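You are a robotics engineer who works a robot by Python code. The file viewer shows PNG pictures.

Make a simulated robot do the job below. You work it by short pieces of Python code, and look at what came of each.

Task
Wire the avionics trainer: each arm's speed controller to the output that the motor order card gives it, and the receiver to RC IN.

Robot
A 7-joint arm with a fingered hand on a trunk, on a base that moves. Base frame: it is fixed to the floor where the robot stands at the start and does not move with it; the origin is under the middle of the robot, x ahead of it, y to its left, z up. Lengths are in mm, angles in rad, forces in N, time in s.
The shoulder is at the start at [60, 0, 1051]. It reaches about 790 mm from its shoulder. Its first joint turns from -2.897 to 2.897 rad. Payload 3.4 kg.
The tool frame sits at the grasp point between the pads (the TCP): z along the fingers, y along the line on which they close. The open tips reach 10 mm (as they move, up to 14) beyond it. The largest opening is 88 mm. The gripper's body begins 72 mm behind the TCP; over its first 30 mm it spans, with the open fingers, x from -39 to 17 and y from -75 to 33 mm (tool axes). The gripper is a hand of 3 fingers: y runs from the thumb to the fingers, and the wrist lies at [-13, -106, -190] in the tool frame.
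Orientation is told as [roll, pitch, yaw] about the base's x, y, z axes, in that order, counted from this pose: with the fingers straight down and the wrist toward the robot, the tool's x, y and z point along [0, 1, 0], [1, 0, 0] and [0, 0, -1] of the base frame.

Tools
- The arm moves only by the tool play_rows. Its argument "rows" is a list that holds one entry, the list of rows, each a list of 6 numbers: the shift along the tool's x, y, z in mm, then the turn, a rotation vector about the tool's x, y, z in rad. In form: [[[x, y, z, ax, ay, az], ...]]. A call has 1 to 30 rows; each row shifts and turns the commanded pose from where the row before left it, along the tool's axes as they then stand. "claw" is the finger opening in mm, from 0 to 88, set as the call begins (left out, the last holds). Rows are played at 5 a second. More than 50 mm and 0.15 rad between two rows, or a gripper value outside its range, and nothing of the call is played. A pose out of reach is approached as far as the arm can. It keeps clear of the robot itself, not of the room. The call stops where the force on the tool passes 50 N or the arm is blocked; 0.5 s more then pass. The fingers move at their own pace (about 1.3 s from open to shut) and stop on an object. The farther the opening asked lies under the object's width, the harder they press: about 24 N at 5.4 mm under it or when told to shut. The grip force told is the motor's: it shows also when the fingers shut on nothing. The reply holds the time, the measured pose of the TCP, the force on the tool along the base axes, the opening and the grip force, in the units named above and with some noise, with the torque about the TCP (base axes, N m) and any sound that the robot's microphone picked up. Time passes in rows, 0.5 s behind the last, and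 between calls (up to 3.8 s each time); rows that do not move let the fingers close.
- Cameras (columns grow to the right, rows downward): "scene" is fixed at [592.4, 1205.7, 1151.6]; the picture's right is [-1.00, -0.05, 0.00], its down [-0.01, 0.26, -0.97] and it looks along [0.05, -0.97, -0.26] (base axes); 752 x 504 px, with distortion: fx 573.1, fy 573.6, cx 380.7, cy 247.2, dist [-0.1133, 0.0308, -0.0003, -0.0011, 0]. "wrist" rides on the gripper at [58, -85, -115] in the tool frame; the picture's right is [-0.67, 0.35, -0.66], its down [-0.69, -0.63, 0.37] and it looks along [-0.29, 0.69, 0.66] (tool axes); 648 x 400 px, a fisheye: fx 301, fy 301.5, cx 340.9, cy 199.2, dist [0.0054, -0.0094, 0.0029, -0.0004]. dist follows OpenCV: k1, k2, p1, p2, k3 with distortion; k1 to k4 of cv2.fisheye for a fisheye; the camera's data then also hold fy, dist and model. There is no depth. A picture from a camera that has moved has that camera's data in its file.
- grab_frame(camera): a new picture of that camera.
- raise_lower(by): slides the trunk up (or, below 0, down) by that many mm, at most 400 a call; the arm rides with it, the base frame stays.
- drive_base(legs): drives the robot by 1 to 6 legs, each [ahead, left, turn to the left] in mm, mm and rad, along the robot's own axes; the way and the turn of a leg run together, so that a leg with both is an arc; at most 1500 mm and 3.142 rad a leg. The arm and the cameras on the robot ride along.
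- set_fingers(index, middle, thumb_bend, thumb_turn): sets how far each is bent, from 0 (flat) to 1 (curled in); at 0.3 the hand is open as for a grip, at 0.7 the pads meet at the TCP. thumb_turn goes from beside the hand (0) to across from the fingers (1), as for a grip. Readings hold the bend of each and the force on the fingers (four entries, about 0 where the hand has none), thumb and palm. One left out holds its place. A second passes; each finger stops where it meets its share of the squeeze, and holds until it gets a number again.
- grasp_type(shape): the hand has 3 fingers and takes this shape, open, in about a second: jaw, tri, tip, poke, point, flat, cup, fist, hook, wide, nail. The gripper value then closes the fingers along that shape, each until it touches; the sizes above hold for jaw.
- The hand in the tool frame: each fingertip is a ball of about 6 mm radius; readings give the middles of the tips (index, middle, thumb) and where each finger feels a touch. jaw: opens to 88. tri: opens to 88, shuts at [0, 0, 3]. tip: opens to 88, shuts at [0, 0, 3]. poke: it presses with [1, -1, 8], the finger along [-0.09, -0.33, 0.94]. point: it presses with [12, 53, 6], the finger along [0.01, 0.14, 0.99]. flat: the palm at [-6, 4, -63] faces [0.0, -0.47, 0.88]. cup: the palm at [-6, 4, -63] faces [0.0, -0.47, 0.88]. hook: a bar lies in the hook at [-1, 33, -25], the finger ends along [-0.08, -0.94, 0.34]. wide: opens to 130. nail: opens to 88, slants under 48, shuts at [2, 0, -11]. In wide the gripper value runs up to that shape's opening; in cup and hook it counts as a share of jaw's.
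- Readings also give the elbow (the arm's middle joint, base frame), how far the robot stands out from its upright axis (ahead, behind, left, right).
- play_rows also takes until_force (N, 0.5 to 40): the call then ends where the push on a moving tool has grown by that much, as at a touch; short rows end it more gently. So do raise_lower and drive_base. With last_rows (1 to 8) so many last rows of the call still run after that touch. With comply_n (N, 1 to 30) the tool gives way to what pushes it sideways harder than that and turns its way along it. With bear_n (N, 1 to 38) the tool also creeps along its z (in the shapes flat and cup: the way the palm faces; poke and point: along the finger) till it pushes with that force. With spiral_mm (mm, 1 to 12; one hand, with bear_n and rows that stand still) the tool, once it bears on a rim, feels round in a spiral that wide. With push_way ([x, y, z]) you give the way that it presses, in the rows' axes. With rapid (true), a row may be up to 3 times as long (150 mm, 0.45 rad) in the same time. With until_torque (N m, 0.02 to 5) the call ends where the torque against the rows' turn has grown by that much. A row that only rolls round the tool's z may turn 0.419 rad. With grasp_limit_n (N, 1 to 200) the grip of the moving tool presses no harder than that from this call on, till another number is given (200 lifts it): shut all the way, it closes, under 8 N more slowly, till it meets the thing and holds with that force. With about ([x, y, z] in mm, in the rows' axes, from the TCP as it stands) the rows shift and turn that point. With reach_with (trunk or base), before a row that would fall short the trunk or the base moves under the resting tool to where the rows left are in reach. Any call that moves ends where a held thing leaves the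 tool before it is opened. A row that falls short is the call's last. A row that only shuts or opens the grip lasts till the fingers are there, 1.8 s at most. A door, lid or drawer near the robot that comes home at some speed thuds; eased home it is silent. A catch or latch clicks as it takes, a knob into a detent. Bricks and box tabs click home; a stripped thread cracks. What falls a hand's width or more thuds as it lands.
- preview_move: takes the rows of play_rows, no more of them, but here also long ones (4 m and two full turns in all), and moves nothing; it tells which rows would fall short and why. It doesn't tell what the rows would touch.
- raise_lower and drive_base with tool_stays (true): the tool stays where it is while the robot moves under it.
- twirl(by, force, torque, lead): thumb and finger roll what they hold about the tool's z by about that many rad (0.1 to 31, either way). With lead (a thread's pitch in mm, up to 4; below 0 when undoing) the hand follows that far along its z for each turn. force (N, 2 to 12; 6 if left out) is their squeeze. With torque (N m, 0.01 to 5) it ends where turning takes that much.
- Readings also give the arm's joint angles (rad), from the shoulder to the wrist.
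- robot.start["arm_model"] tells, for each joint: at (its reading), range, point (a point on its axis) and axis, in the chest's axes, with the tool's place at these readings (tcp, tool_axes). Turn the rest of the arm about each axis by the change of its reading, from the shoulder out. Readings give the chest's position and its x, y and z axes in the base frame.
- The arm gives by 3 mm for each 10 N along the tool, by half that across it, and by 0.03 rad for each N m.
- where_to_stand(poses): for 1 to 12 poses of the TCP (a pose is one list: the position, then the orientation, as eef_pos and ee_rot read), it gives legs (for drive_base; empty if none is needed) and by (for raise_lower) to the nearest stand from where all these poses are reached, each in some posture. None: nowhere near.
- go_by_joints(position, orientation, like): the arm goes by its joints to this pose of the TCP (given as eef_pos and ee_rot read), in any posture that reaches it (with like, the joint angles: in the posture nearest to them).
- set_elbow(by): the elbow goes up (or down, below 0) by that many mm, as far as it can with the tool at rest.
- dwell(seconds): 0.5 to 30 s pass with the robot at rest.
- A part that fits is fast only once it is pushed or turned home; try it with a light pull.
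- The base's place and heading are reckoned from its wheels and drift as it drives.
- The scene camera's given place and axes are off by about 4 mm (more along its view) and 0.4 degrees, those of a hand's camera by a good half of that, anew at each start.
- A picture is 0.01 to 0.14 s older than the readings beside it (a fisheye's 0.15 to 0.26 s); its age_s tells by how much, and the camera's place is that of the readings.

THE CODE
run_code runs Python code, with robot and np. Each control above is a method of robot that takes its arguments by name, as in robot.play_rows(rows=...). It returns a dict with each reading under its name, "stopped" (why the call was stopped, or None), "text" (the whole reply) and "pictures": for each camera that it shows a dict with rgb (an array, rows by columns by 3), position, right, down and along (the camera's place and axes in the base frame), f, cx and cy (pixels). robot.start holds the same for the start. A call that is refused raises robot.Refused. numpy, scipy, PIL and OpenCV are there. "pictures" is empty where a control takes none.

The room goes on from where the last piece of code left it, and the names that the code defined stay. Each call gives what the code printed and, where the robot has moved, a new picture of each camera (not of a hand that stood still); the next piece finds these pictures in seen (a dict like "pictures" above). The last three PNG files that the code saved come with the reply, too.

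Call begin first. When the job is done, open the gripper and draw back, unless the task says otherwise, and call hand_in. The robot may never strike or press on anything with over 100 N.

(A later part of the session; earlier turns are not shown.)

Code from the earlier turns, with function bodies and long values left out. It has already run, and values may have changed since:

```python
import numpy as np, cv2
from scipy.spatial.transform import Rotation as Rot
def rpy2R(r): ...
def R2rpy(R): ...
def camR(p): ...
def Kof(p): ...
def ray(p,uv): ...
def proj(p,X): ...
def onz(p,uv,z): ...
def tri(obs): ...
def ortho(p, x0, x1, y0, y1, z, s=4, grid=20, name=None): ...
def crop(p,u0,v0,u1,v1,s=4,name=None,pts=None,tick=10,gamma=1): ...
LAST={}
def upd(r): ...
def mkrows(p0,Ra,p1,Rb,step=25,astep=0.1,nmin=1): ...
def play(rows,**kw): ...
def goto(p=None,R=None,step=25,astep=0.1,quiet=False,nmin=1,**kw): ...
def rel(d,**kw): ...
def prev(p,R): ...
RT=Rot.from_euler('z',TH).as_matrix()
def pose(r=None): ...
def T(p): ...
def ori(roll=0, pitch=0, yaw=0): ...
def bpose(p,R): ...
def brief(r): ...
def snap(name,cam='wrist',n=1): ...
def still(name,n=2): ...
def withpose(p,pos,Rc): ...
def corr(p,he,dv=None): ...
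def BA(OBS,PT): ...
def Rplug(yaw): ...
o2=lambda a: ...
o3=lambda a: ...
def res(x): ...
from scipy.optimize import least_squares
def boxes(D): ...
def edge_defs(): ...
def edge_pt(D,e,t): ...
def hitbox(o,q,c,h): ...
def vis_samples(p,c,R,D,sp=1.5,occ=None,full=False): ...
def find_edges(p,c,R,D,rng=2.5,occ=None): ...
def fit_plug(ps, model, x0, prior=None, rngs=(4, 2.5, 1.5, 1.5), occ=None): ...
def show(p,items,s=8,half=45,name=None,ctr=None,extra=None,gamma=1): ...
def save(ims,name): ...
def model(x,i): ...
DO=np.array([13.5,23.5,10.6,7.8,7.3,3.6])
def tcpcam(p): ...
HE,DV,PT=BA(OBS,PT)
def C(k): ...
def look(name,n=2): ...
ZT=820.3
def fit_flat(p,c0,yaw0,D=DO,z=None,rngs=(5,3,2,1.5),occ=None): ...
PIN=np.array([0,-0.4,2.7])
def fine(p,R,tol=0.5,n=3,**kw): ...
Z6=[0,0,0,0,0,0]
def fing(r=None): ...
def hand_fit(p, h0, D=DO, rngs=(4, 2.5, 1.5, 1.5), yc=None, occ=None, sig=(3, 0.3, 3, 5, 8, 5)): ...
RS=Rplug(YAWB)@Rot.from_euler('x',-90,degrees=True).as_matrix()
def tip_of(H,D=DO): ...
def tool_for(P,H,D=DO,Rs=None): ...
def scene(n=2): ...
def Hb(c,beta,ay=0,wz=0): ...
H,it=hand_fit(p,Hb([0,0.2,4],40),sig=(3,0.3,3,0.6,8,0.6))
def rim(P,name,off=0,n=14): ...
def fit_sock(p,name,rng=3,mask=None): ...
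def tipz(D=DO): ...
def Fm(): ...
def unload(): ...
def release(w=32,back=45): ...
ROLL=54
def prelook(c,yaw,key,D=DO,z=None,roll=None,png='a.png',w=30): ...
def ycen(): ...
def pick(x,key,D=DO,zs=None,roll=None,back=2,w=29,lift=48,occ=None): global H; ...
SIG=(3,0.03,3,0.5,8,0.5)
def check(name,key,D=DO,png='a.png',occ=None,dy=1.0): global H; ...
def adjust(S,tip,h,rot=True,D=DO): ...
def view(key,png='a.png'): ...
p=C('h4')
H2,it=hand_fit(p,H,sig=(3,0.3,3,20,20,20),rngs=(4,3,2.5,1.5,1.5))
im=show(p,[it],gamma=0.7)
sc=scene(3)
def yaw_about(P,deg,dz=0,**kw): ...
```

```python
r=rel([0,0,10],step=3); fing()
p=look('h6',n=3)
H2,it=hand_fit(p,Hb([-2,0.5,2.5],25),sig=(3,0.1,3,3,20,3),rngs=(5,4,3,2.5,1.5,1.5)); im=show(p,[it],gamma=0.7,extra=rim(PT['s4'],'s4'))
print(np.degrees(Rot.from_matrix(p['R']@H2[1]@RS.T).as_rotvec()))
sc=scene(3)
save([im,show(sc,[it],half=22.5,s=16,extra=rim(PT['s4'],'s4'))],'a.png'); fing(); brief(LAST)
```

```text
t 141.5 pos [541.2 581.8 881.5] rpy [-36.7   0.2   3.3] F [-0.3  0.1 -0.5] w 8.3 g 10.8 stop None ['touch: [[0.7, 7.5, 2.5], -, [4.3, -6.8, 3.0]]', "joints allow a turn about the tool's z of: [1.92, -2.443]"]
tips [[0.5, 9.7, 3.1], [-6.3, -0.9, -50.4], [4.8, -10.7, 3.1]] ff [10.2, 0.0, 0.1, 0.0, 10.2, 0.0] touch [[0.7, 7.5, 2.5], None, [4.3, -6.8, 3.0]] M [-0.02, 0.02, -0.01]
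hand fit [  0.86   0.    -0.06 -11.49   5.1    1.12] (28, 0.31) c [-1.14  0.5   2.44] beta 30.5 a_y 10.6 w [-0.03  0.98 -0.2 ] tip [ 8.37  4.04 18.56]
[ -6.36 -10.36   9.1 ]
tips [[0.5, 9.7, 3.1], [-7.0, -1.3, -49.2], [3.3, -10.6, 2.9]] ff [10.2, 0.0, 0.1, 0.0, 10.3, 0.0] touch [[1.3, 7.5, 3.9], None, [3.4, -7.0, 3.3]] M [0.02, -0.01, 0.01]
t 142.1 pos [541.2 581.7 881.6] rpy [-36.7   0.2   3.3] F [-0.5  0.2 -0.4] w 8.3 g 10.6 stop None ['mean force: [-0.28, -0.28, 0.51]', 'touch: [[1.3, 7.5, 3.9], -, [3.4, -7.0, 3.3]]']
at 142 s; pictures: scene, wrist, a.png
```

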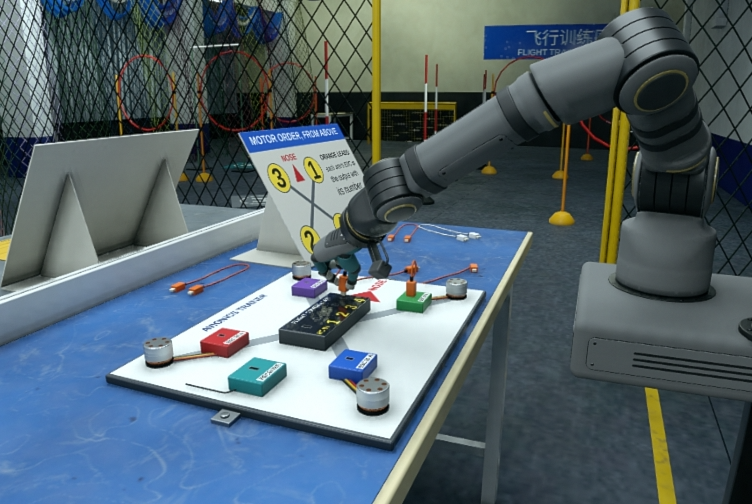

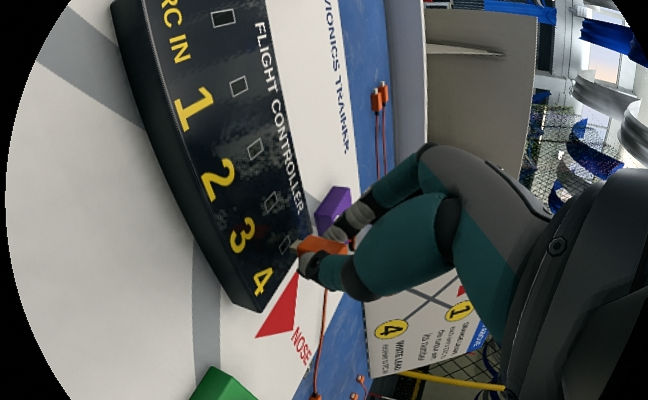

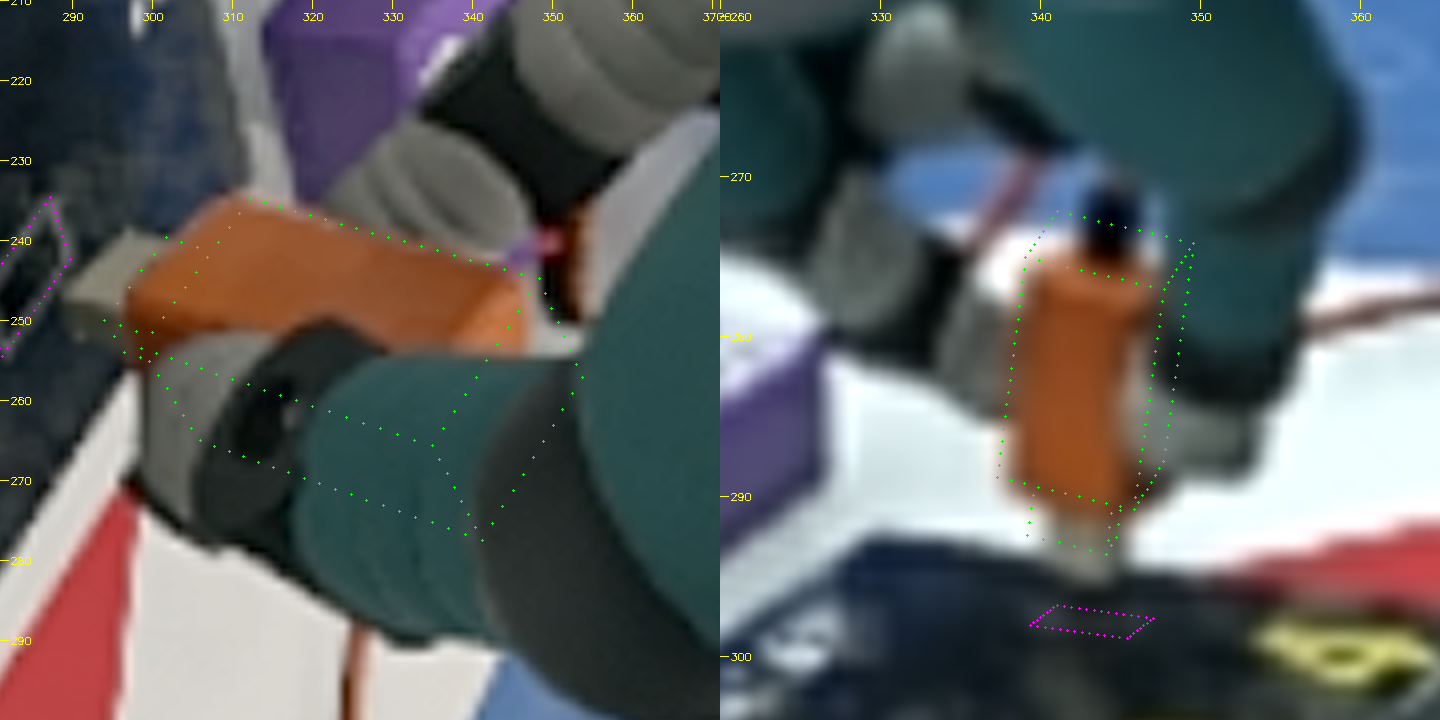

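```python
r=rel([0,-30,45],step=10)
r=goto([575,400,935],ori(20,0,0),step=15,astep=0.08)
r=goto([585,310,880],ori(ROLL,0,0),step=15,astep=0.08); fing()
r=goto([585,310,840],ori(ROLL,0,0),step=8,until_force=3)
r=rel([0,0,-14],step=1,until_force=2); fing()
view('h7');
```

```text
t 143.8 pos [539.5 553.5 927.4] rpy [-36.7   0.1   3.4] F [-0.3 -0.2  0.2] w 9.4 g 10.9 stop None ['touch: [[1.0, 7.9, 2.6], -, [1.4, -6.7, 2.9]]', "joints allow a turn about the tool's z of: [2.094, -2.443]"]
t 147.8 pos [575.8 399.  933.5] rpy [20.3 -0.1 -0.2] F [-0.6 -0.3 -0.9] w 9.1 g 10.7 stop None ['touch: [[2.2, 5.1, 2.6], -, [1.2, -8.4, 3.0]]', "joints allow a turn about the tool's z of: [2.443, -1.745]"]
t 150.6 pos [587.3 309.1 878.7] rpy [53.9 -0.3  0. ] F [-0.8  0.1  0.2] w 9.8 g 11.4 stop None ['touch: [[0.9, 5.5, 2.9], -, [2.4, -9.1, 2.7]]', "joints allow a turn about the tool's z of: [1.745, -0.698]"]
tips [[0.2, 9.1, 3.2], [-7.0, -1.3, -49.2], [2.8, -11.9, 2.2]] ff [10.4, 0.0, 0.1, 0.0, 10.3, 0.0] touch [[0.9, 5.5, 2.9], None, [2.4, -9.1, 2.7]] M [-0.02, 0.02, 0.03]
t 152.8 pos [583.7 311.4 842.7] rpy [54.4  0.3  0.3] F [ 0.2 -0.2  0.3] w 9.8 g 11.0 stop None ['touch: [[0.6, 6.2, 2.8], -, [0.3, -8.3, 3.2]]', "joints allow a turn about the tool's z of: [1.745, -0.698]"]
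t 156.2 pos [584.4 310.3 829.1] rpy [54.4  0.3  0.3] F [-0.2 -0.9  2.3] w 9.7 g 10.9 stop None ['touch: [[-0.1, 6.3, 2.7], -, [0.0, -8.0, 3.3]]', "joints allow a turn about the tool's z of: [1.745, -0.524]"]
tips [[0.2, 9.1, 3.2], [-7.0, -1.3, -49.2], [1.9, -12.3, 2.1]] ff [10.4, 0.0, 0.1, 0.0, 11.1, 0.0] touch [[-0.1, 6.3, 2.7], None, [0.0, -8.0, 3.3]] M [0.0, 0.03, -0.01]
at 157 s; pictures: scene, wrist, a.png
```

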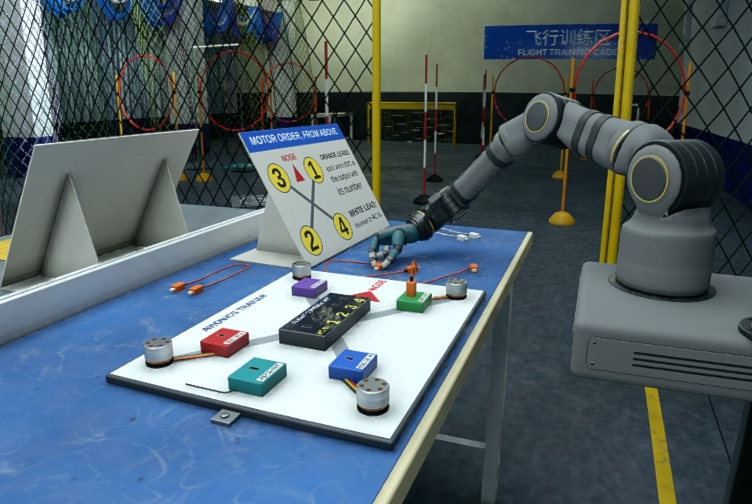

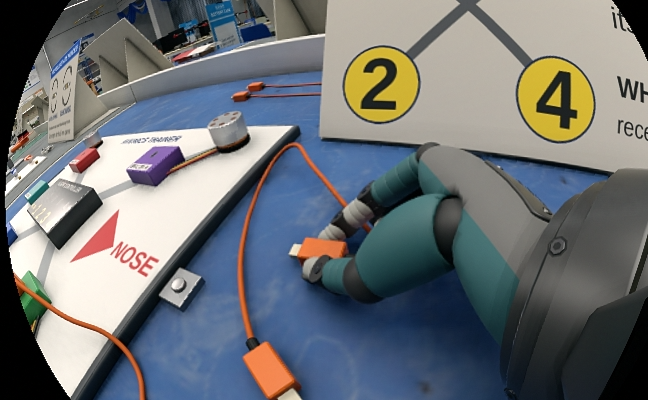

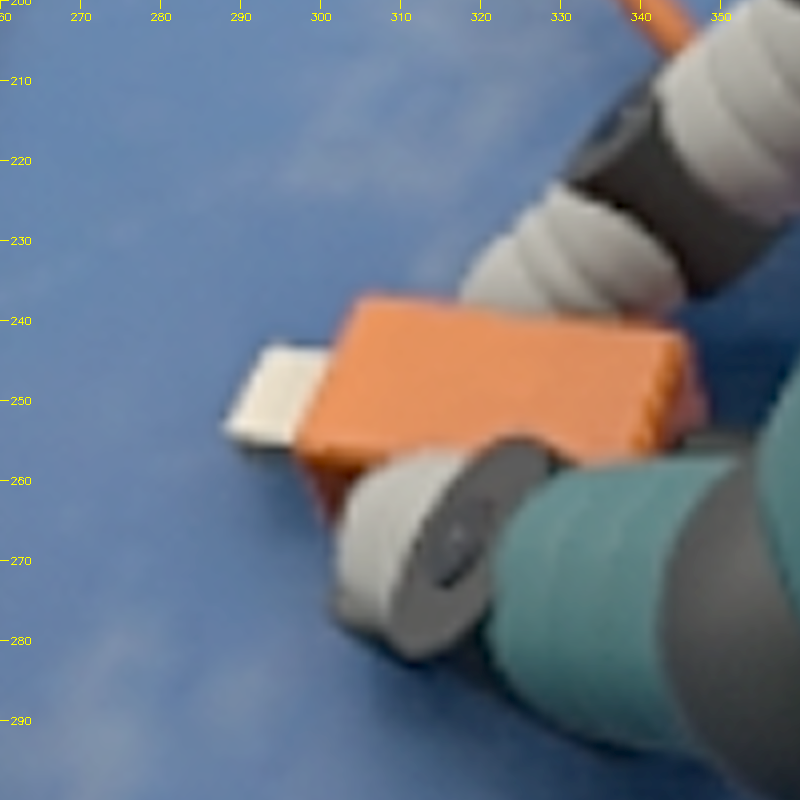

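```python
r=play([Z6]*3,claw=30); brief(r)
r=rel([0,0,25],step=8)
x=prelook([583.5,314],0,'p7',png='a.png')
ortho(C('p7'),470,720,220,440,824,s=4,grid=20,name='b.png');
```

```text
t 159.4 pos [584.7 310.8 829.3] rpy [54.4  0.2  0.3] F [0.2 0.9 3.3] w 35.1 g 0.1 stop None ['mean force: [0.01, 0.26, 1.7]', 'touch: [[-5.3, 23.8, 8.4], -, [-4.0, -28.4, 10.6]]', "joints allow a turn about the tool's z of: [1.745, -0.524]"]
t 161.0 pos [582.7 312.2 855. ] rpy [54.4  0.3  0.3] F [-0.7  0.2  0.1] w 28.1 g 0.1 stop None ["joints allow a turn about the tool's z of: [1.745, -0.698]"]
t 161.8 pos [558.6 290.6 867.6] rpy [53.6 -0.1 -0.4] F [-1.2  0.4  0.7] w 28.1 g 0.0 stop None ["joints allow a turn about the tool's z of: [1.92, -0.698]"]
plug [580.77 316.24   2.28] (35, 0.46)
at 162 s; pictures: scene, wrist, a.png, b.png
```

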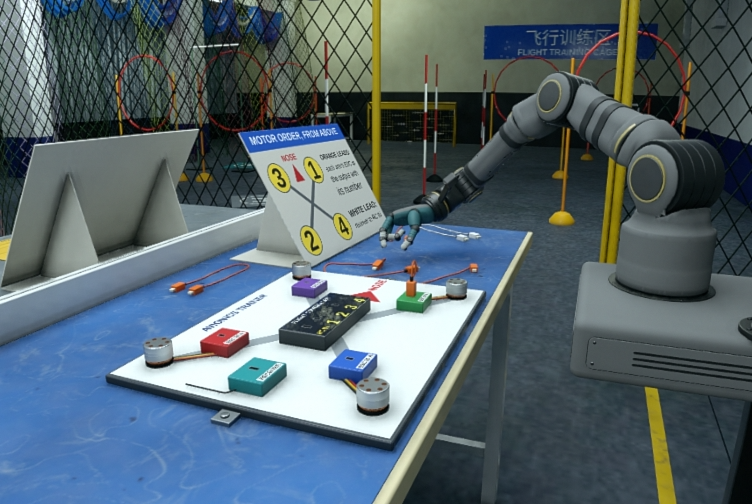

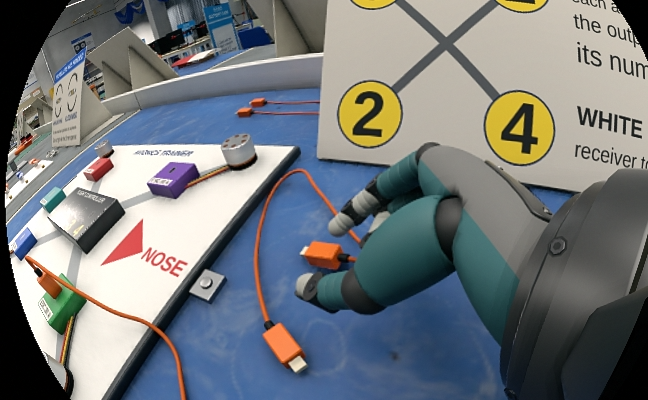

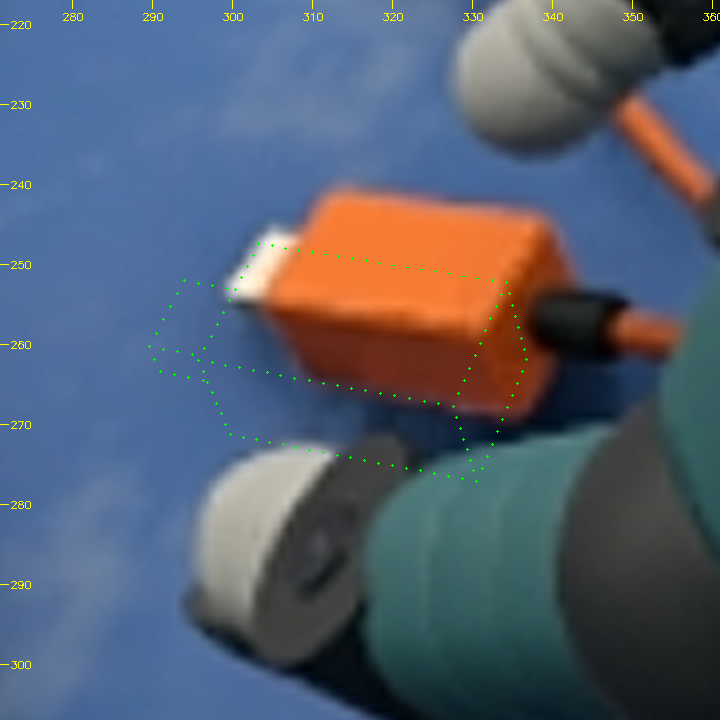

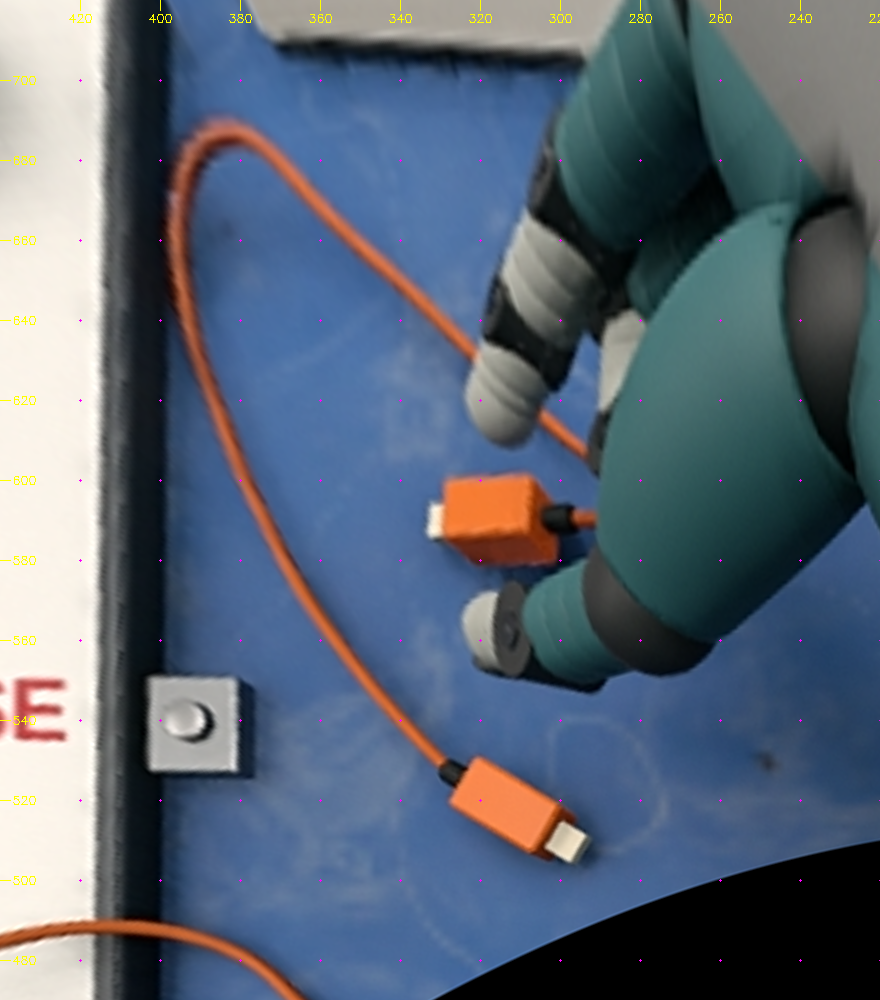

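```python
def corners(D):
    return np.array([c+h*np.array([a,b,e]) for c,h in boxes(D) for a in(-1,1) for b in(-1,1) for e in(-1,1)])
def Rfull(x): return Rot.from_euler('ZXY',x,degrees=True).as_matrix()   # yaw, nose-up, roll about own axis
def rest(x,D,zs):
    R=Rfull(x[2:5]); z=zs-(corners(D)@R.T)[:,2].min()
    return np.array([x[0],x[1],z]),R,D
def pick_pnp(p,picks,x0,D=DO,zs=None):
    zs=ZT if zs is None else zs
    def res(x):
        c,R,_=rest(x,D,zs); B=boxes(D)
        return np.concatenate([proj(p,c+R@(B[b][0]+B[b][1]*np.array(sg)))[0]-uv for b,sg,uv in picks])
    s_=least_squares(res,x0); return s_.x,np.abs(s_.fun).max()
def fit_rest(ps,x0,D=DO,zs=None,rngs=(2.5,1.5,1.5),occ=None):
    zs=ZT if zs is None else zs
    x,q=fit_plug(ps,lambda x,i:rest(x,D,zs),x0,rngs=rngs,occ=occ); return x,q,rest(x,D,zs)
o=lambda a:np.array(a)/8+[271,217]
p=C('p7')
x,e=pick_pnp(p,[(0,(1,1,1),o((330,186))),(0,(-1,1,1),o((268,305))),(0,(1,-1,1),o((545,212))),(0,(-1,-1,1),o((480,338))),(0,(-1,-1,-1),o((520,420))),(0,(1,-1,-1),o((580,285))),(0,(-1,1,-1),o((308,372))),(1,(1,1,1),o((272,229))),(1,(-1,1,1),o((225,290)))],[586,313,0,-10,0.1]); print(x,e)
x,q,it=fit_rest([p],x); print(x,q,it[0]); sc=scene(3)
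save([show(p,[it]),show(sc,[it],half=22.5,s=16)],'a.png')
```

```text
[586.7  312.51  -6.51 -11.78  -4.75] 1.5025242454191812
[586.79 312.68  -5.8  -11.02  -0.17] (89, 0.17) [586.79 312.68 827.77]
at 162 s; pictures: a.png
```

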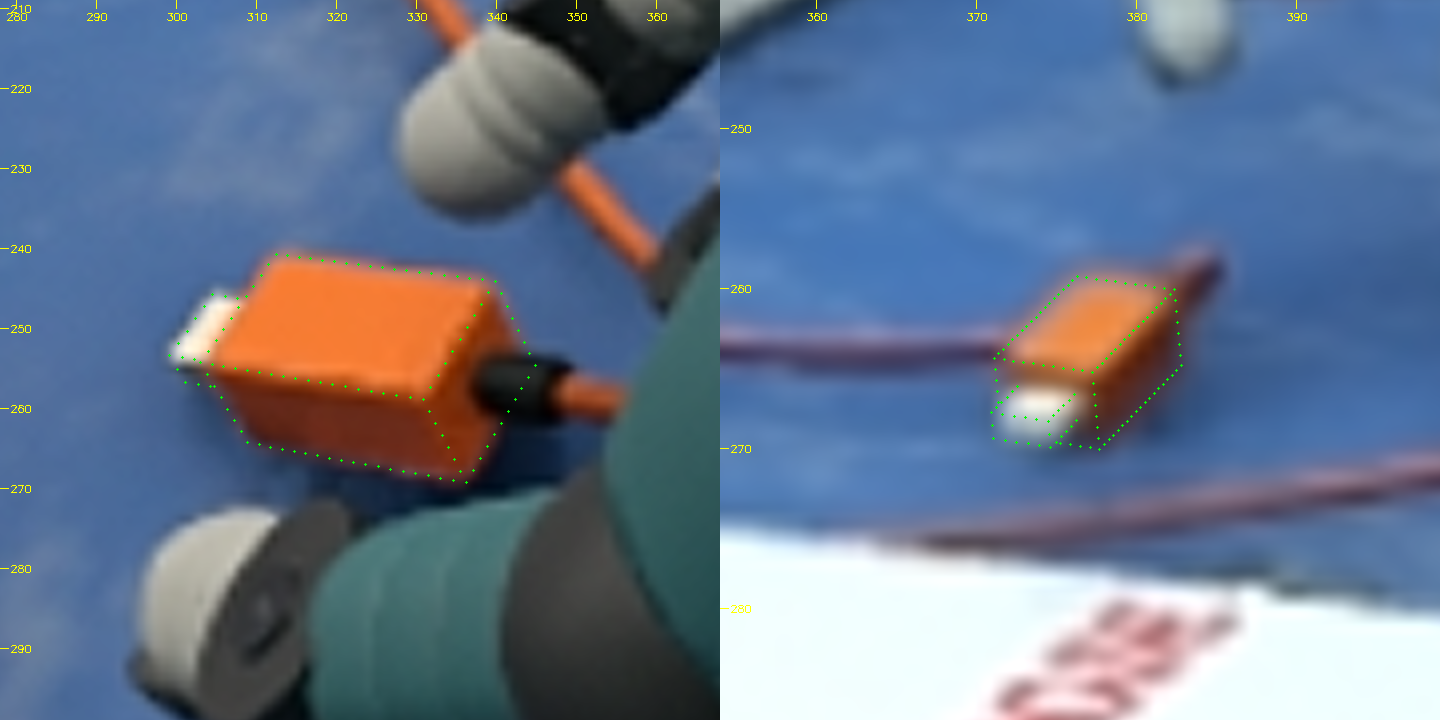

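```python
def pick2(it,key,beta=36,back=2,w=29,lift=48,zs=None,occ=None,lim=14,dw=0):
    global H
    c,Rp,D=it; zs=ZT if zs is None else zs
    Rg=Rp@Hb([0,0,0],beta)[1].T
    pg=c+Rp@[dw,-back,0]-Rg@PIN; pg[2]=max(pg[2],zs+8.3)
    print('grasp pose',pg,np.degrees(R2rpy(Rg)))
    r=goto(pg+[0,0,28],Rg,step=15,claw=w,quiet=True,grasp_limit_n=lim)
    r=fine(pg+[0,0,9],Rg,step=6,n=1,tol=0.7,until_force=3)
    if r['stopped']: return False
    r=goto(pg-[0,0,1.5],Rg,step=1,until_force=2,quiet=True); brief(r); fing()
    if pose()[0][2]-pg[2]>3: print('odd touch height',pose()[0][2]-pg[2]); return False
    r=play([Z6]*3,claw=0); brief(r); fing()
    if r['gripper_width']<4: print('empty'); return False
    p0,R=pose(); H=Hb(R.T@(c-p0),beta)
    r=rel([0,0,lift],step=8); fing()
    p=look(key); H,it=hand_fit(p,H,D=D,yc=0.4,sig=SIG,occ=occ,rngs=(5,4,2.5,1.5,1.5)); show(p,[it],name='a.png')
    return True
pick2(it,'h8',w=27)
```

```text
grasp pose [586.8  308.86 830.13] [42.98 -0.17 -5.77]
t 165.6 pos [587.2 308.4 840.5] rpy [42.9  0.3 -5.4] F [0.3 0.7 0.2] w 25.8 g 0.0 stop None ["joints allow a turn about the tool's z of: [1.92, -0.873]"]
t 169.1 pos [587.9 308.7 828.5] rpy [43.1 -0.3 -6. ] F [-0.9  0.5  0.2] w 27.9 g 0.1 stop stopped in row 12: the force on the tool changed by as much as was asked; the commanded pose now lies on the row's line, as far along as the tool got ["joints allow a turn about the tool's z of: [1.92, -0.873]", "stopped in row 12: the force on the tool changed by as much as was asked; the commanded pose now lies on the row's line, as far along as the tool got"]
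t 169.1 pos [587.9 308.7 828.5] rpy [43.1 -0.3 -6. ] F [-0.9  0.5  0.2] w 27.9 g 0.1 stop stopped in row 12: the force on the tool changed by as much as was asked; the commanded pose now lies on the row's line, as far along as the tool got ["joints allow a turn about the tool's z of: [1.92, -0.873]", "stopped in row 12: the force on the tool changed by as much as was asked; the commanded pose now lies on the row's line, as far along as the tool got"]
tips [[-0.6, 19.8, 3.1], [-6.9, -3.3, -40.5], [0.7, -20.3, 1.4]] ff [0.0, 0.0, 0.1, 0.0, 0.0, 0.1] touch [[-5.3, 23.8, 8.4], None, [-4.0, -28.4, 10.6]] M [-0.03, 0.04, -0.01]
t 170.7 pos [587.9 308.6 828.7] rpy [43.1 -0.3 -6. ] F [ 0.1  0.  -0.2] w 10.2 g 6.5 stop None ['mean force: [0.29, -0.07, 0.21]', 'touch: [[-0.1, 6.9, 2.7], -, [-0.6, -6.5, 2.1]]', "joints allow a turn about the tool's z of: [1.92, -0.873]"]
tips [[-0.3, 9.8, 3.0], [-7.0, -3.2, -45.5], [-0.3, -11.6, 2.2]] ff [6.4, 0.0, 0.0, 0.0, 6.4, 0.0] touch [[-0.1, 6.9, 2.7], None, [-0.6, -6.5, 2.1]] M [-0.04, -0.01, -0.04]
t 172.5 pos [588.1 308.6 877.7] rpy [43.1 -0.3 -6. ] F [0.1 0.8 0.1] w 9.7 g 6.0 stop None ['touch: [[0.4, 6.0, 3.2], -, [0.5, -7.0, 3.1]]', "joints allow a turn about the tool's z of: [1.92, -1.047]"]
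tips [[-0.3, 9.8, 3.0], [-6.8, -2.2, -50.1], [0.2, -12.5, 2.8]] ff [5.6, 0.1, 0.0, 0.0, 5.8, 0.0] touch [[0.4, 6.0, 3.2], None, [0.5, -7.0, 3.1]] M [0.02, 0.0, -0.01]
hand fit [-1.26  0.   -0.09 -0.06 -1.3  -0.04] (63, 0.15) c [0.97 0.4  3.26] beta 34.7 a_y 0.0 w [ 0.  1. -0.] tip [11.82  0.41 18.92]
at 173 s; pictures: scene, wrist, a.png
```

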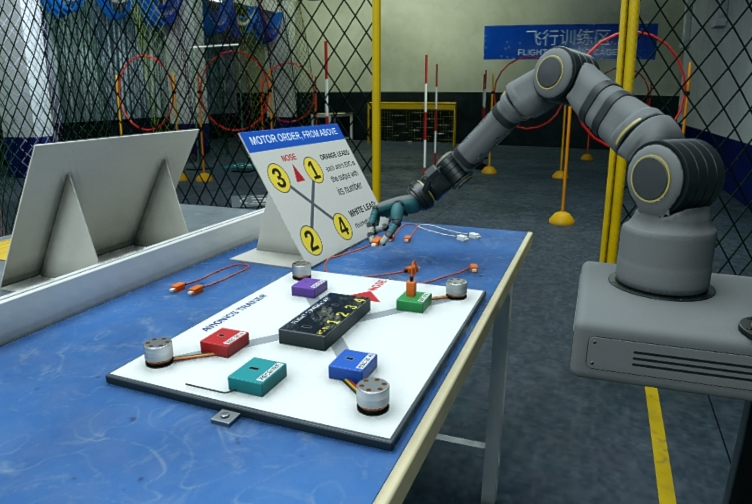

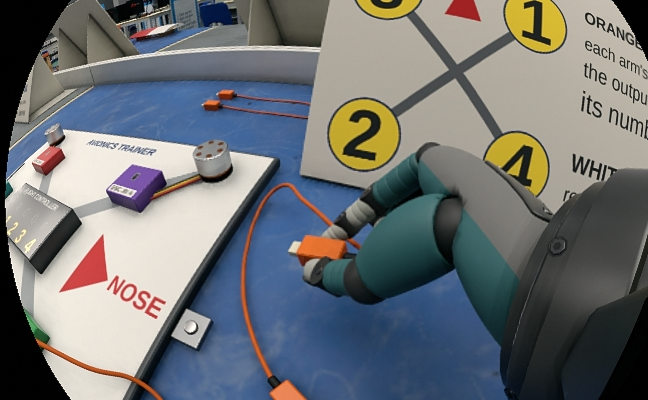

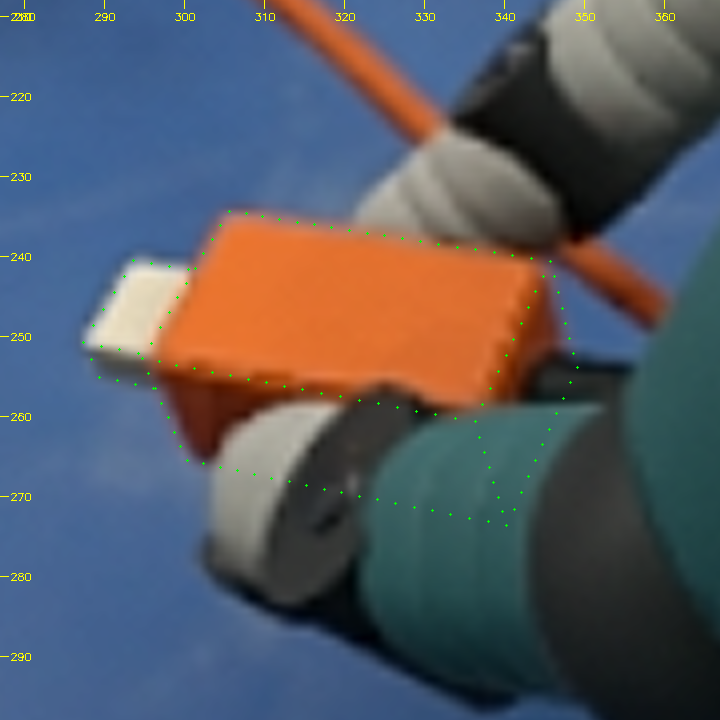

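```python
def upd(r):
    for k in ['touch','mean force']: LAST.pop(k,None)
    LAST.update({k:v for k,v in r.items() if k!='pictures'}); return r
def brief(r):
    ex=[l for l in r['text'].split('\n') if not any(l.startswith(k) for k in ['clock','eef_pos','ee_rot','force:','moment','gripper_width','grasp_force','shape','bend','finger forces','fingertips','joint angles','elbow','trunk travel','robot x','stands out','chest ','at ','joints allow','touch','stopped in','mean force'])]
    p,R=pose(r)
    print('t',r.get('clock'),'pos',p.round(1),'rpy',np.degrees(R2rpy(R)).round(1),'F',(RT.T@np.array(r['force'])).round(1),'w',r['gripper_width'],'g',r['grasp_force'],'stop',(r['stopped'] or '')[:60],ex)
SIG=(3,0.03,3,0.5,8,1.0)
r=goto([570,390,935],ori(20,0,0),step=15,astep=0.08,grasp_limit_n=19)
pt_,Rt=tool_for(PT['s4']+[0,0,20],H)
r=goto(pt_+[0,-50,35],Rt,step=15,astep=0.08)
r=goto(pt_,Rt,step=8); fing()
S,tip=check('s4','h9',dy=0.7)
adjust(S,tip,3.5)
S,tip=check('s4','h10',dy=0.7,png='b.png'); fing()
```

```text
t 174.9 pos [568.1 391.1 934.7] rpy [20.1 -0.2  0.3] F [ 0.1 -0.8  0. ] w 10.1 g 8.4 stop  []
t 178.6 pos [543.3 530.9 933. ] rpy [-34.7   0.2  -1.1] F [0.1 0.1 0. ] w 10.1 g 8.7 stop  []
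t 180.7 pos [543.1 581.7 896.2] rpy [-35.1   0.2  -0.8] F [-0.2  0.   0. ] w 10.1 g 8.6 stop  []
tips [[0.5, 9.6, 2.7], [-6.8, -2.2, -50.1], [1.3, -10.4, 2.2]] ff [8.1, 0.0, 0.0, 0.0, 8.1, 0.1] touch [[1.5, 6.9, 3.1], None, [1.4, -7.3, 1.6]] M [-0.03, 0.03, 0.02]
hand fit [ 0.75  0.   -0.28  0.01 -0.25  0.08] (57, 0.26) c [1.51 0.7  3.39] beta 34.4 a_y 0.0 w [-0.  1.  0.] tip [12.29  0.71 19.1 ]
yc 0.7 map off [ 2.1 -0.1  0. ] score 59.7 tip-socket [ 0.25 -0.38 19.02] rot err [-0.44  0.09 -0.09]
t 183.0 pos [541.8 583.  880.7] rpy [-34.4  -0.2  -0.8] F [-0.6 -0.4 -0.7] w 10.1 g 8.6 stop  []
hand fit [-0.1   0.    0.44 -0.07  0.25  0.27] (55, 0.22) c [1.44 0.68 3.79] beta 34.7 a_y 0.2 w [-0.01  1.   -0.  ] tip [12.28  0.75 19.46]
yc 0.68 map off [1.3 0.5 0. ] score 25.8 tip-socket [-0.62  0.77  3.13] rot err [ 0.31 -0.39 -0.09]
tips [[0.5, 9.6, 2.7], [-6.8, -2.2, -50.1], [1.3, -10.4, 2.2]] ff [8.2, 0.0, 0.0, 0.0, 8.1, 0.0] touch [[1.2, 7.2, 2.5], None, [1.0, -6.9, 2.0]] M [0.03, 0.02, 0.01]
at 184 s; pictures: scene, wrist, a.png, b.png
```

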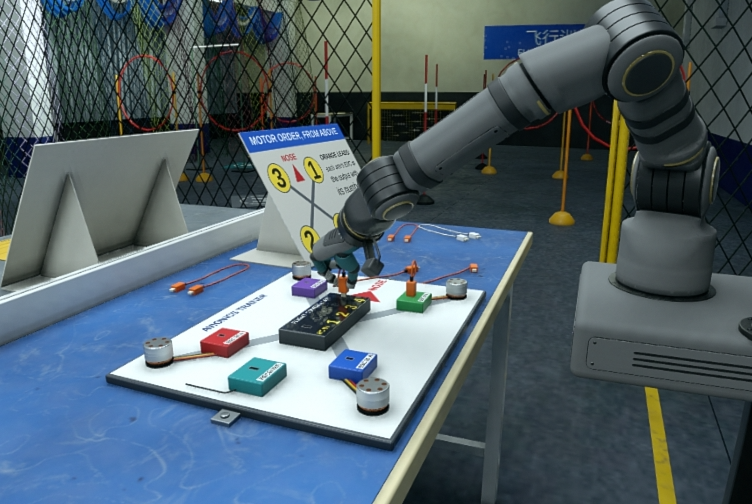

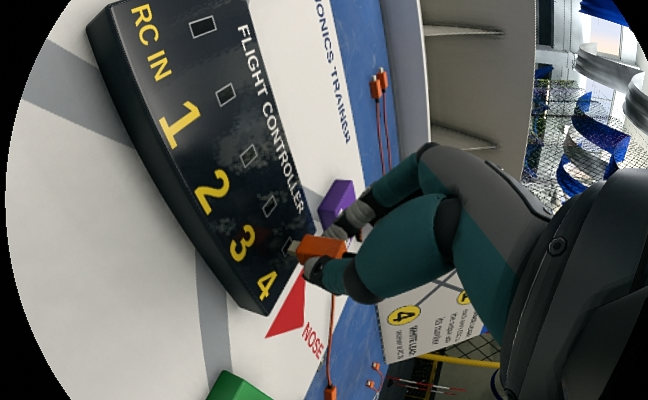

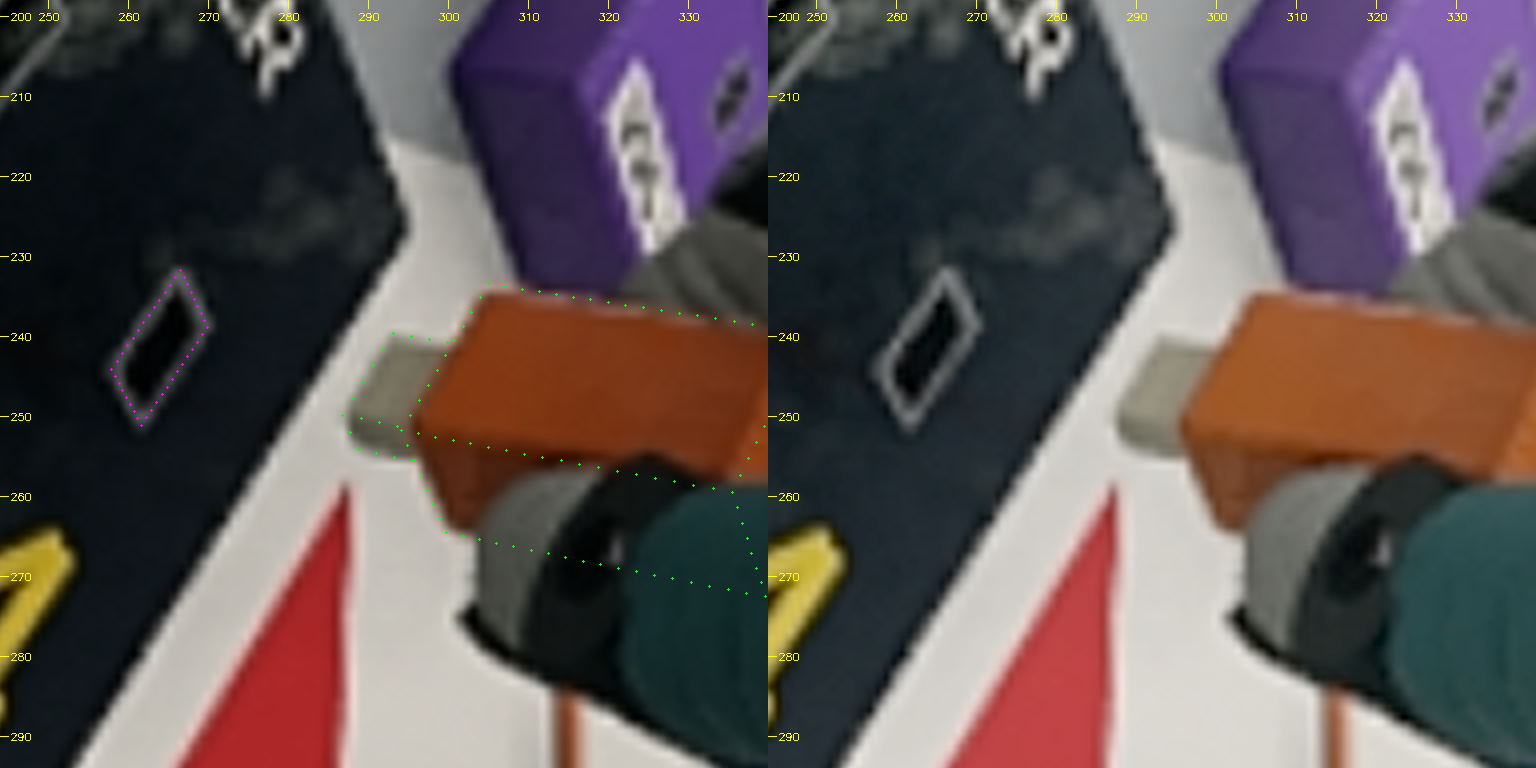

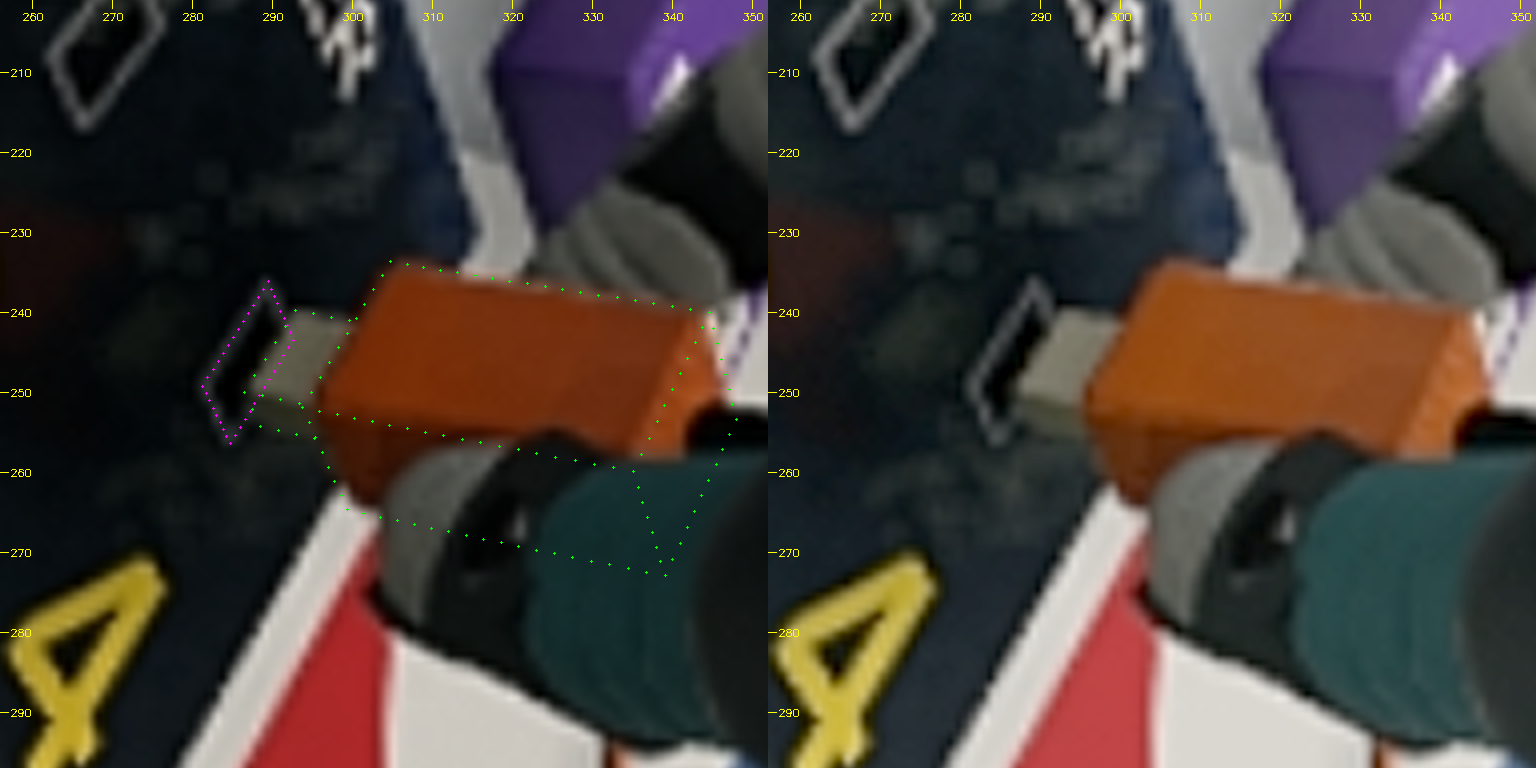

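```python
HANDM=np.zeros((400,648),np.uint8)
cv2.fillPoly(HANDM,[np.array([(293,281),(293,232),(318,228),(335,212),(375,170),(425,138),(480,150),(648,160),(648,400),(495,400),(455,280),(380,315),(330,320)])],1)
SOCKS=['RC','s1','s2','s3','s4','recv','red','blue','purple','green']
USED={'green'}
def refine(p,target=None,minscore=8,verbose=True,extra=None):
    obs=[]
    for n in SOCKS:
        if n in USED: continue
        uv=proj(p,rim(PT[n],n,1.5)); 
        if uv[:,0].min()<15 or uv[:,0].max()>640 or uv[:,1].min()<2 or uv[:,1].max()>397: continue
        if np.hypot(*(uv.mean(0)-[341,199]))>318: continue
        ii=uv.round().astype(int)
        if n!=target and HANDM[ii[:,1],ii[:,0]].any(): continue
        if np.linalg.norm(PT[n]-p['position'])>260: continue
        S,v=fit_sock(p,n,rng=3)
        if v>=minscore and np.abs(S-PT[n]).max()<3.4: obs.append((n,PT[n],proj(p,S)[0],v))
    if extra: obs+=extra
    if not obs: return p,np.zeros(6)
    X=np.array([o[1] for o in obs]); U=np.array([o[2] for o in obs])
    def mv(d):
        Q=Rot.from_rotvec(d[3:]).as_matrix(); q=withpose(p,p['tcp']+d[:3]+Q@(p['position']-p['tcp']),Q@camR(p)); q['tcp']=p['tcp']+d[:3]; q['R']=Q@p['R']; return q
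    s_=least_squares(lambda d:np.r_[((proj(mv(d),X)-U)/0.3).ravel(),d[:3]/0.7,d[3:]/0.002],np.zeros(6),loss='soft_l1')
    if verbose: print('refine',[(o[0],o[3]) for o in obs],'d',s_.x[:3],np.degrees(s_.x[3:]),'res',(s_.fun[:-6]*0.3).round(1))
    return mv(s_.x),s_.x
for k in ['h2','h3','h4','h5','h9','h10']:
    q,d=refine(C(k),'s4'); print(k,'tcp',q['tcp']-PT['s4'])
print(q['tcp']+q['R']@tip_of(H)-PT['s4'])
```

```text
refine [('RC', np.float64(132.8)), ('s1', np.float64(112.6)), ('s2', np.float64(87.0)), ('s3', np.float64(82.0)), ('s4', np.float64(59.9))] d [-0.4  -0.24 -0.09] [-0.02  0.01  0.01] res [ 0.1  0.1 -0.4 -0.1  0.1 -0.1  0.1  0.2 -0.  -0. ]
h2 tcp [-0.89  4.11 41.63]
refine [('RC', np.float64(140.8)), ('s1', np.float64(116.2)), ('s2', np.float64(86.6)), ('s3', np.float64(65.1)), ('s4', np.float64(21.8))] d [-0.01 -0.66  0.12] [ 0.01  0.   -0.01] res [ 0.1  0.1 -0.3 -0.1  0.1  0.   0.1  0.1 -0.1 -0. ]
h3 tcp [-0.5   2.02 26.64]
refine [('RC', np.float64(139.4)), ('s1', np.float64(108.0)), ('s2', np.float64(90.4)), ('s3', np.float64(55.8))] d [0.14 0.05 0.82] [-0.01 -0.   -0.01] res [ 0.1  0.1 -0.5 -0.1  0.1 -0.   0.1  0.1]
h4 tcp [-1.32  2.84 20.04]
refine [('s1', np.float64(104.0)), ('s2', np.float64(81.2)), ('s3', np.float64(50.1))] d [0.07 0.97 0.42] [-0.03 -0.    0.02] res [-0.3  0.   0.2 -0.2  0.1  0.1]
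h5 tcp [-0.87  2.77 19.14]
refine [('RC', np.float64(129.9)), ('s1', np.float64(111.1)), ('s2', np.float64(88.1)), ('s3', np.float64(79.4)), ('s4', np.float64(59.7))] d [-1.65 -0.41 -0.49] [-0.05  0.01  0.03] res [ 0.1  0.1 -0.4  0.   0.  -0.1  0.2  0.  -0.   0.1]
h9 tcp [-0.47  0.7  41.22]
refine [('RC', np.float64(141.6)), ('s1', np.float64(118.7)), ('s2', np.float64(84.1)), ('s3', np.float64(66.6)), ('s4', np.float64(25.8))] d [-1.   -0.74 -0.18] [-0.01  0.01 -0.03] res [ 0.1  0.1 -0.3 -0.   0.2 -0.2  0.   0.1 -0.1  0.2]
h10 tcp [-1.27  1.59 25.93]
[-0.47  0.73  2.95]
at 184 s; pictures: none, as the robot has not moved
```

```python
def check(name,key,D=DO,png='a.png',occ=None,dy=0.7,sig=None):
    global H
    ys=[]
    for i in range(2):
        upd(robot.dwell(seconds=0.5)); y=ycen()
        if y is not None: ys.append(y)
    snap(key,n=3); p=C(key); yc=(np.mean(ys)+dy) if ys else H[0][1]
    b=np.degrees(np.arctan2(H[1][0,1],H[1][2,1])); c0=H[0]+(yc-H[0][1])*np.array([-.68,1,1.36])
    p,d=refine(p,name if tipz(D)[2]-PT[name][2]>2 else None)
    H,it=hand_fit(p,Hb(c0,b),D=D,yc=yc,sig=sig or SIG,occ=occ)
    tip=p['tcp']+p['R']@tip_of(H,D); S=PT[name]
    Rp=p['R']@H[1]; err=np.degrees(Rot.from_matrix(Rp@RS.T).as_rotvec())
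    print('yc',round(yc,2),'TIP-SOCKET',tip-S,'rot err',err)
    ctr=(proj(p,S)[0]+proj(p,it[0])[0])/2
    save([show(p,[it],ctr=ctr,half=40,s=9,extra=rim(S,name),gamma=0.7),crop(p,int(ctr[0]-40),int(ctr[1]-40),int(ctr[0]-40)+80,int(ctr[1]-40)+80,s=9,gamma=0.6)],png)
    return S,tip
r=rel([0.4,-0.7,-2],nmin=2,until_force=2)
S,tip=check('s4','h11')
```

```text
t 184.8 pos [541.4 581.4 878.4] rpy [-34.4  -0.2  -0.8] F [-0.7 -0.3  0.7] w 10.1 g 8.5 stop  []
refine [('RC', np.float64(142.1)), ('s1', np.float64(121.2)), ('s2', np.float64(83.4)), ('s3', np.float64(68.1))] d [-0.05 -0.    0.5 ] [-0.    0.   -0.01] res [ 0.1  0.  -0.3  0.   0.2 -0.2  0.   0.2]
hand fit [-0.07  0.   -0.43  0.01  0.3   0.16] (57, 0.17) c [1.7  0.18 2.68] beta 35.0 a_y 0.1 w [-0.  1.  0.] tip [12.63  0.2  18.29]
yc 0.18 TIP-SOCKET [-0.29  0.87  1.7 ] rot err [ 0.61 -0.27 -0.05]
at 186 s; pictures: scene, wrist, a.png
```

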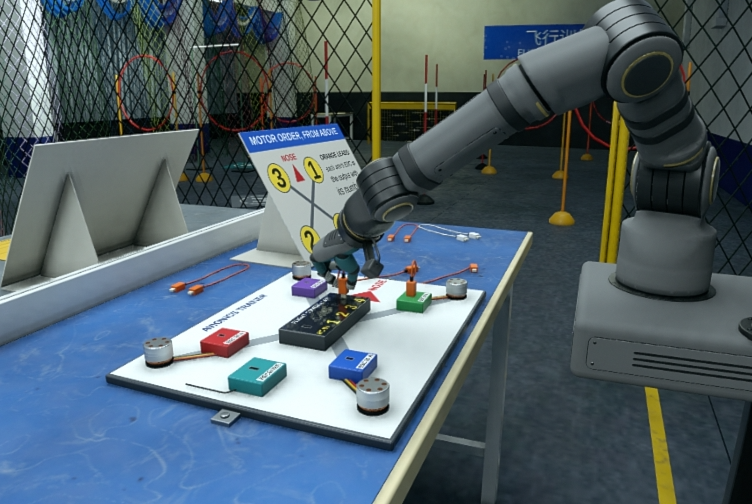

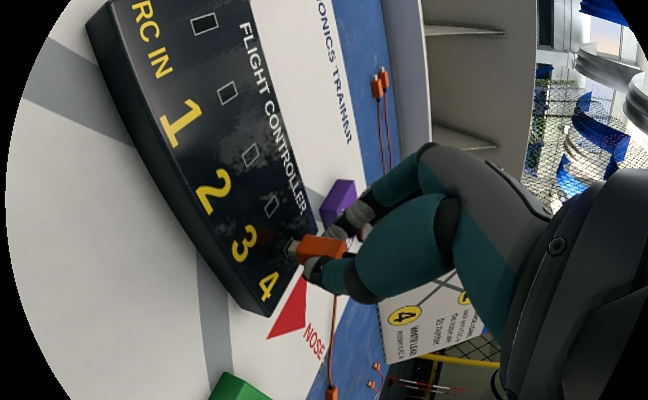

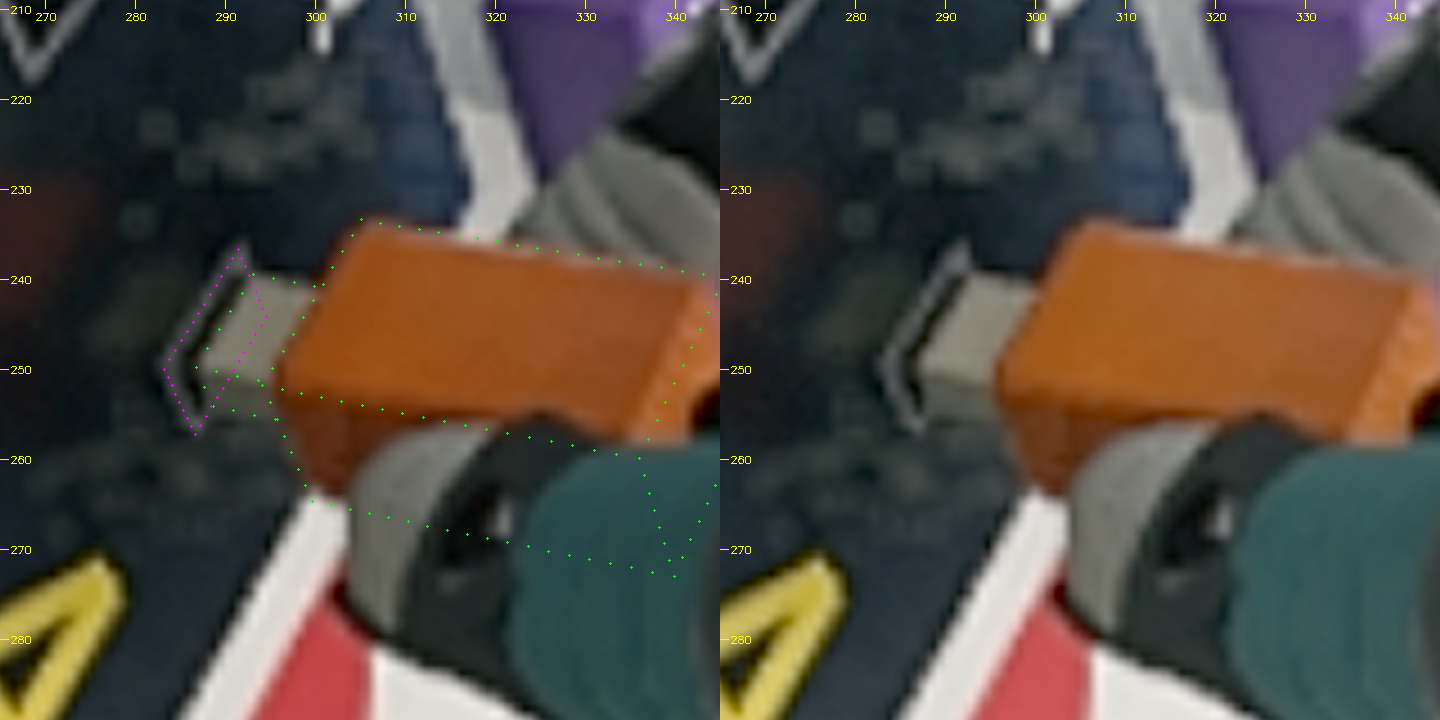

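```python
r=rel([0,-0.3,0],quiet=True)
r=rel([0,0,-8],step=0.5,until_force=3); fing()
S,tip=check('s4','h12')
```

```text
t 188.6 pos [541.5 581.8 874.5] rpy [-34.4  -0.2  -0.8] F [ 0.9 -0.9  2.3] w 8.5 g 17.2 stop stopped in row 10: the force on the tool changed by as much  []
tips [[2.5, 9.2, 3.1], [-6.8, -2.2, -50.1], [-0.4, -11.5, 1.6]] ff [15.8, 0.0, 0.0, 0.0, 14.9, 0.0] touch [[1.8, 7.0, 2.7], None, [-0.2, -6.9, 1.9]] M [0.04, 0.0, 0.01]
refine [('RC', np.float64(140.2)), ('s1', np.float64(116.1)), ('s2', np.float64(87.5)), ('s3', np.float64(62.3))] d [ 0.13 -0.6   0.93] [ 0.01 -0.   -0.02] res [ 0.1  0.1 -0.3 -0.1  0.2  0.   0.   0.1]
hand fit [-0.47 -0.   -0.13  0.   -0.41  0.25] (52, 0.29) c [1.16 0.27 2.69] beta 34.6 a_y 0.1 w [-0.  1.  0.] tip [11.98  0.32 18.37]
yc 0.28 TIP-SOCKET [-0.56  0.14 -0.97] rot err [ 0.21 -0.32 -0.13]
at 190 s; pictures: scene, wrist, a.png
```

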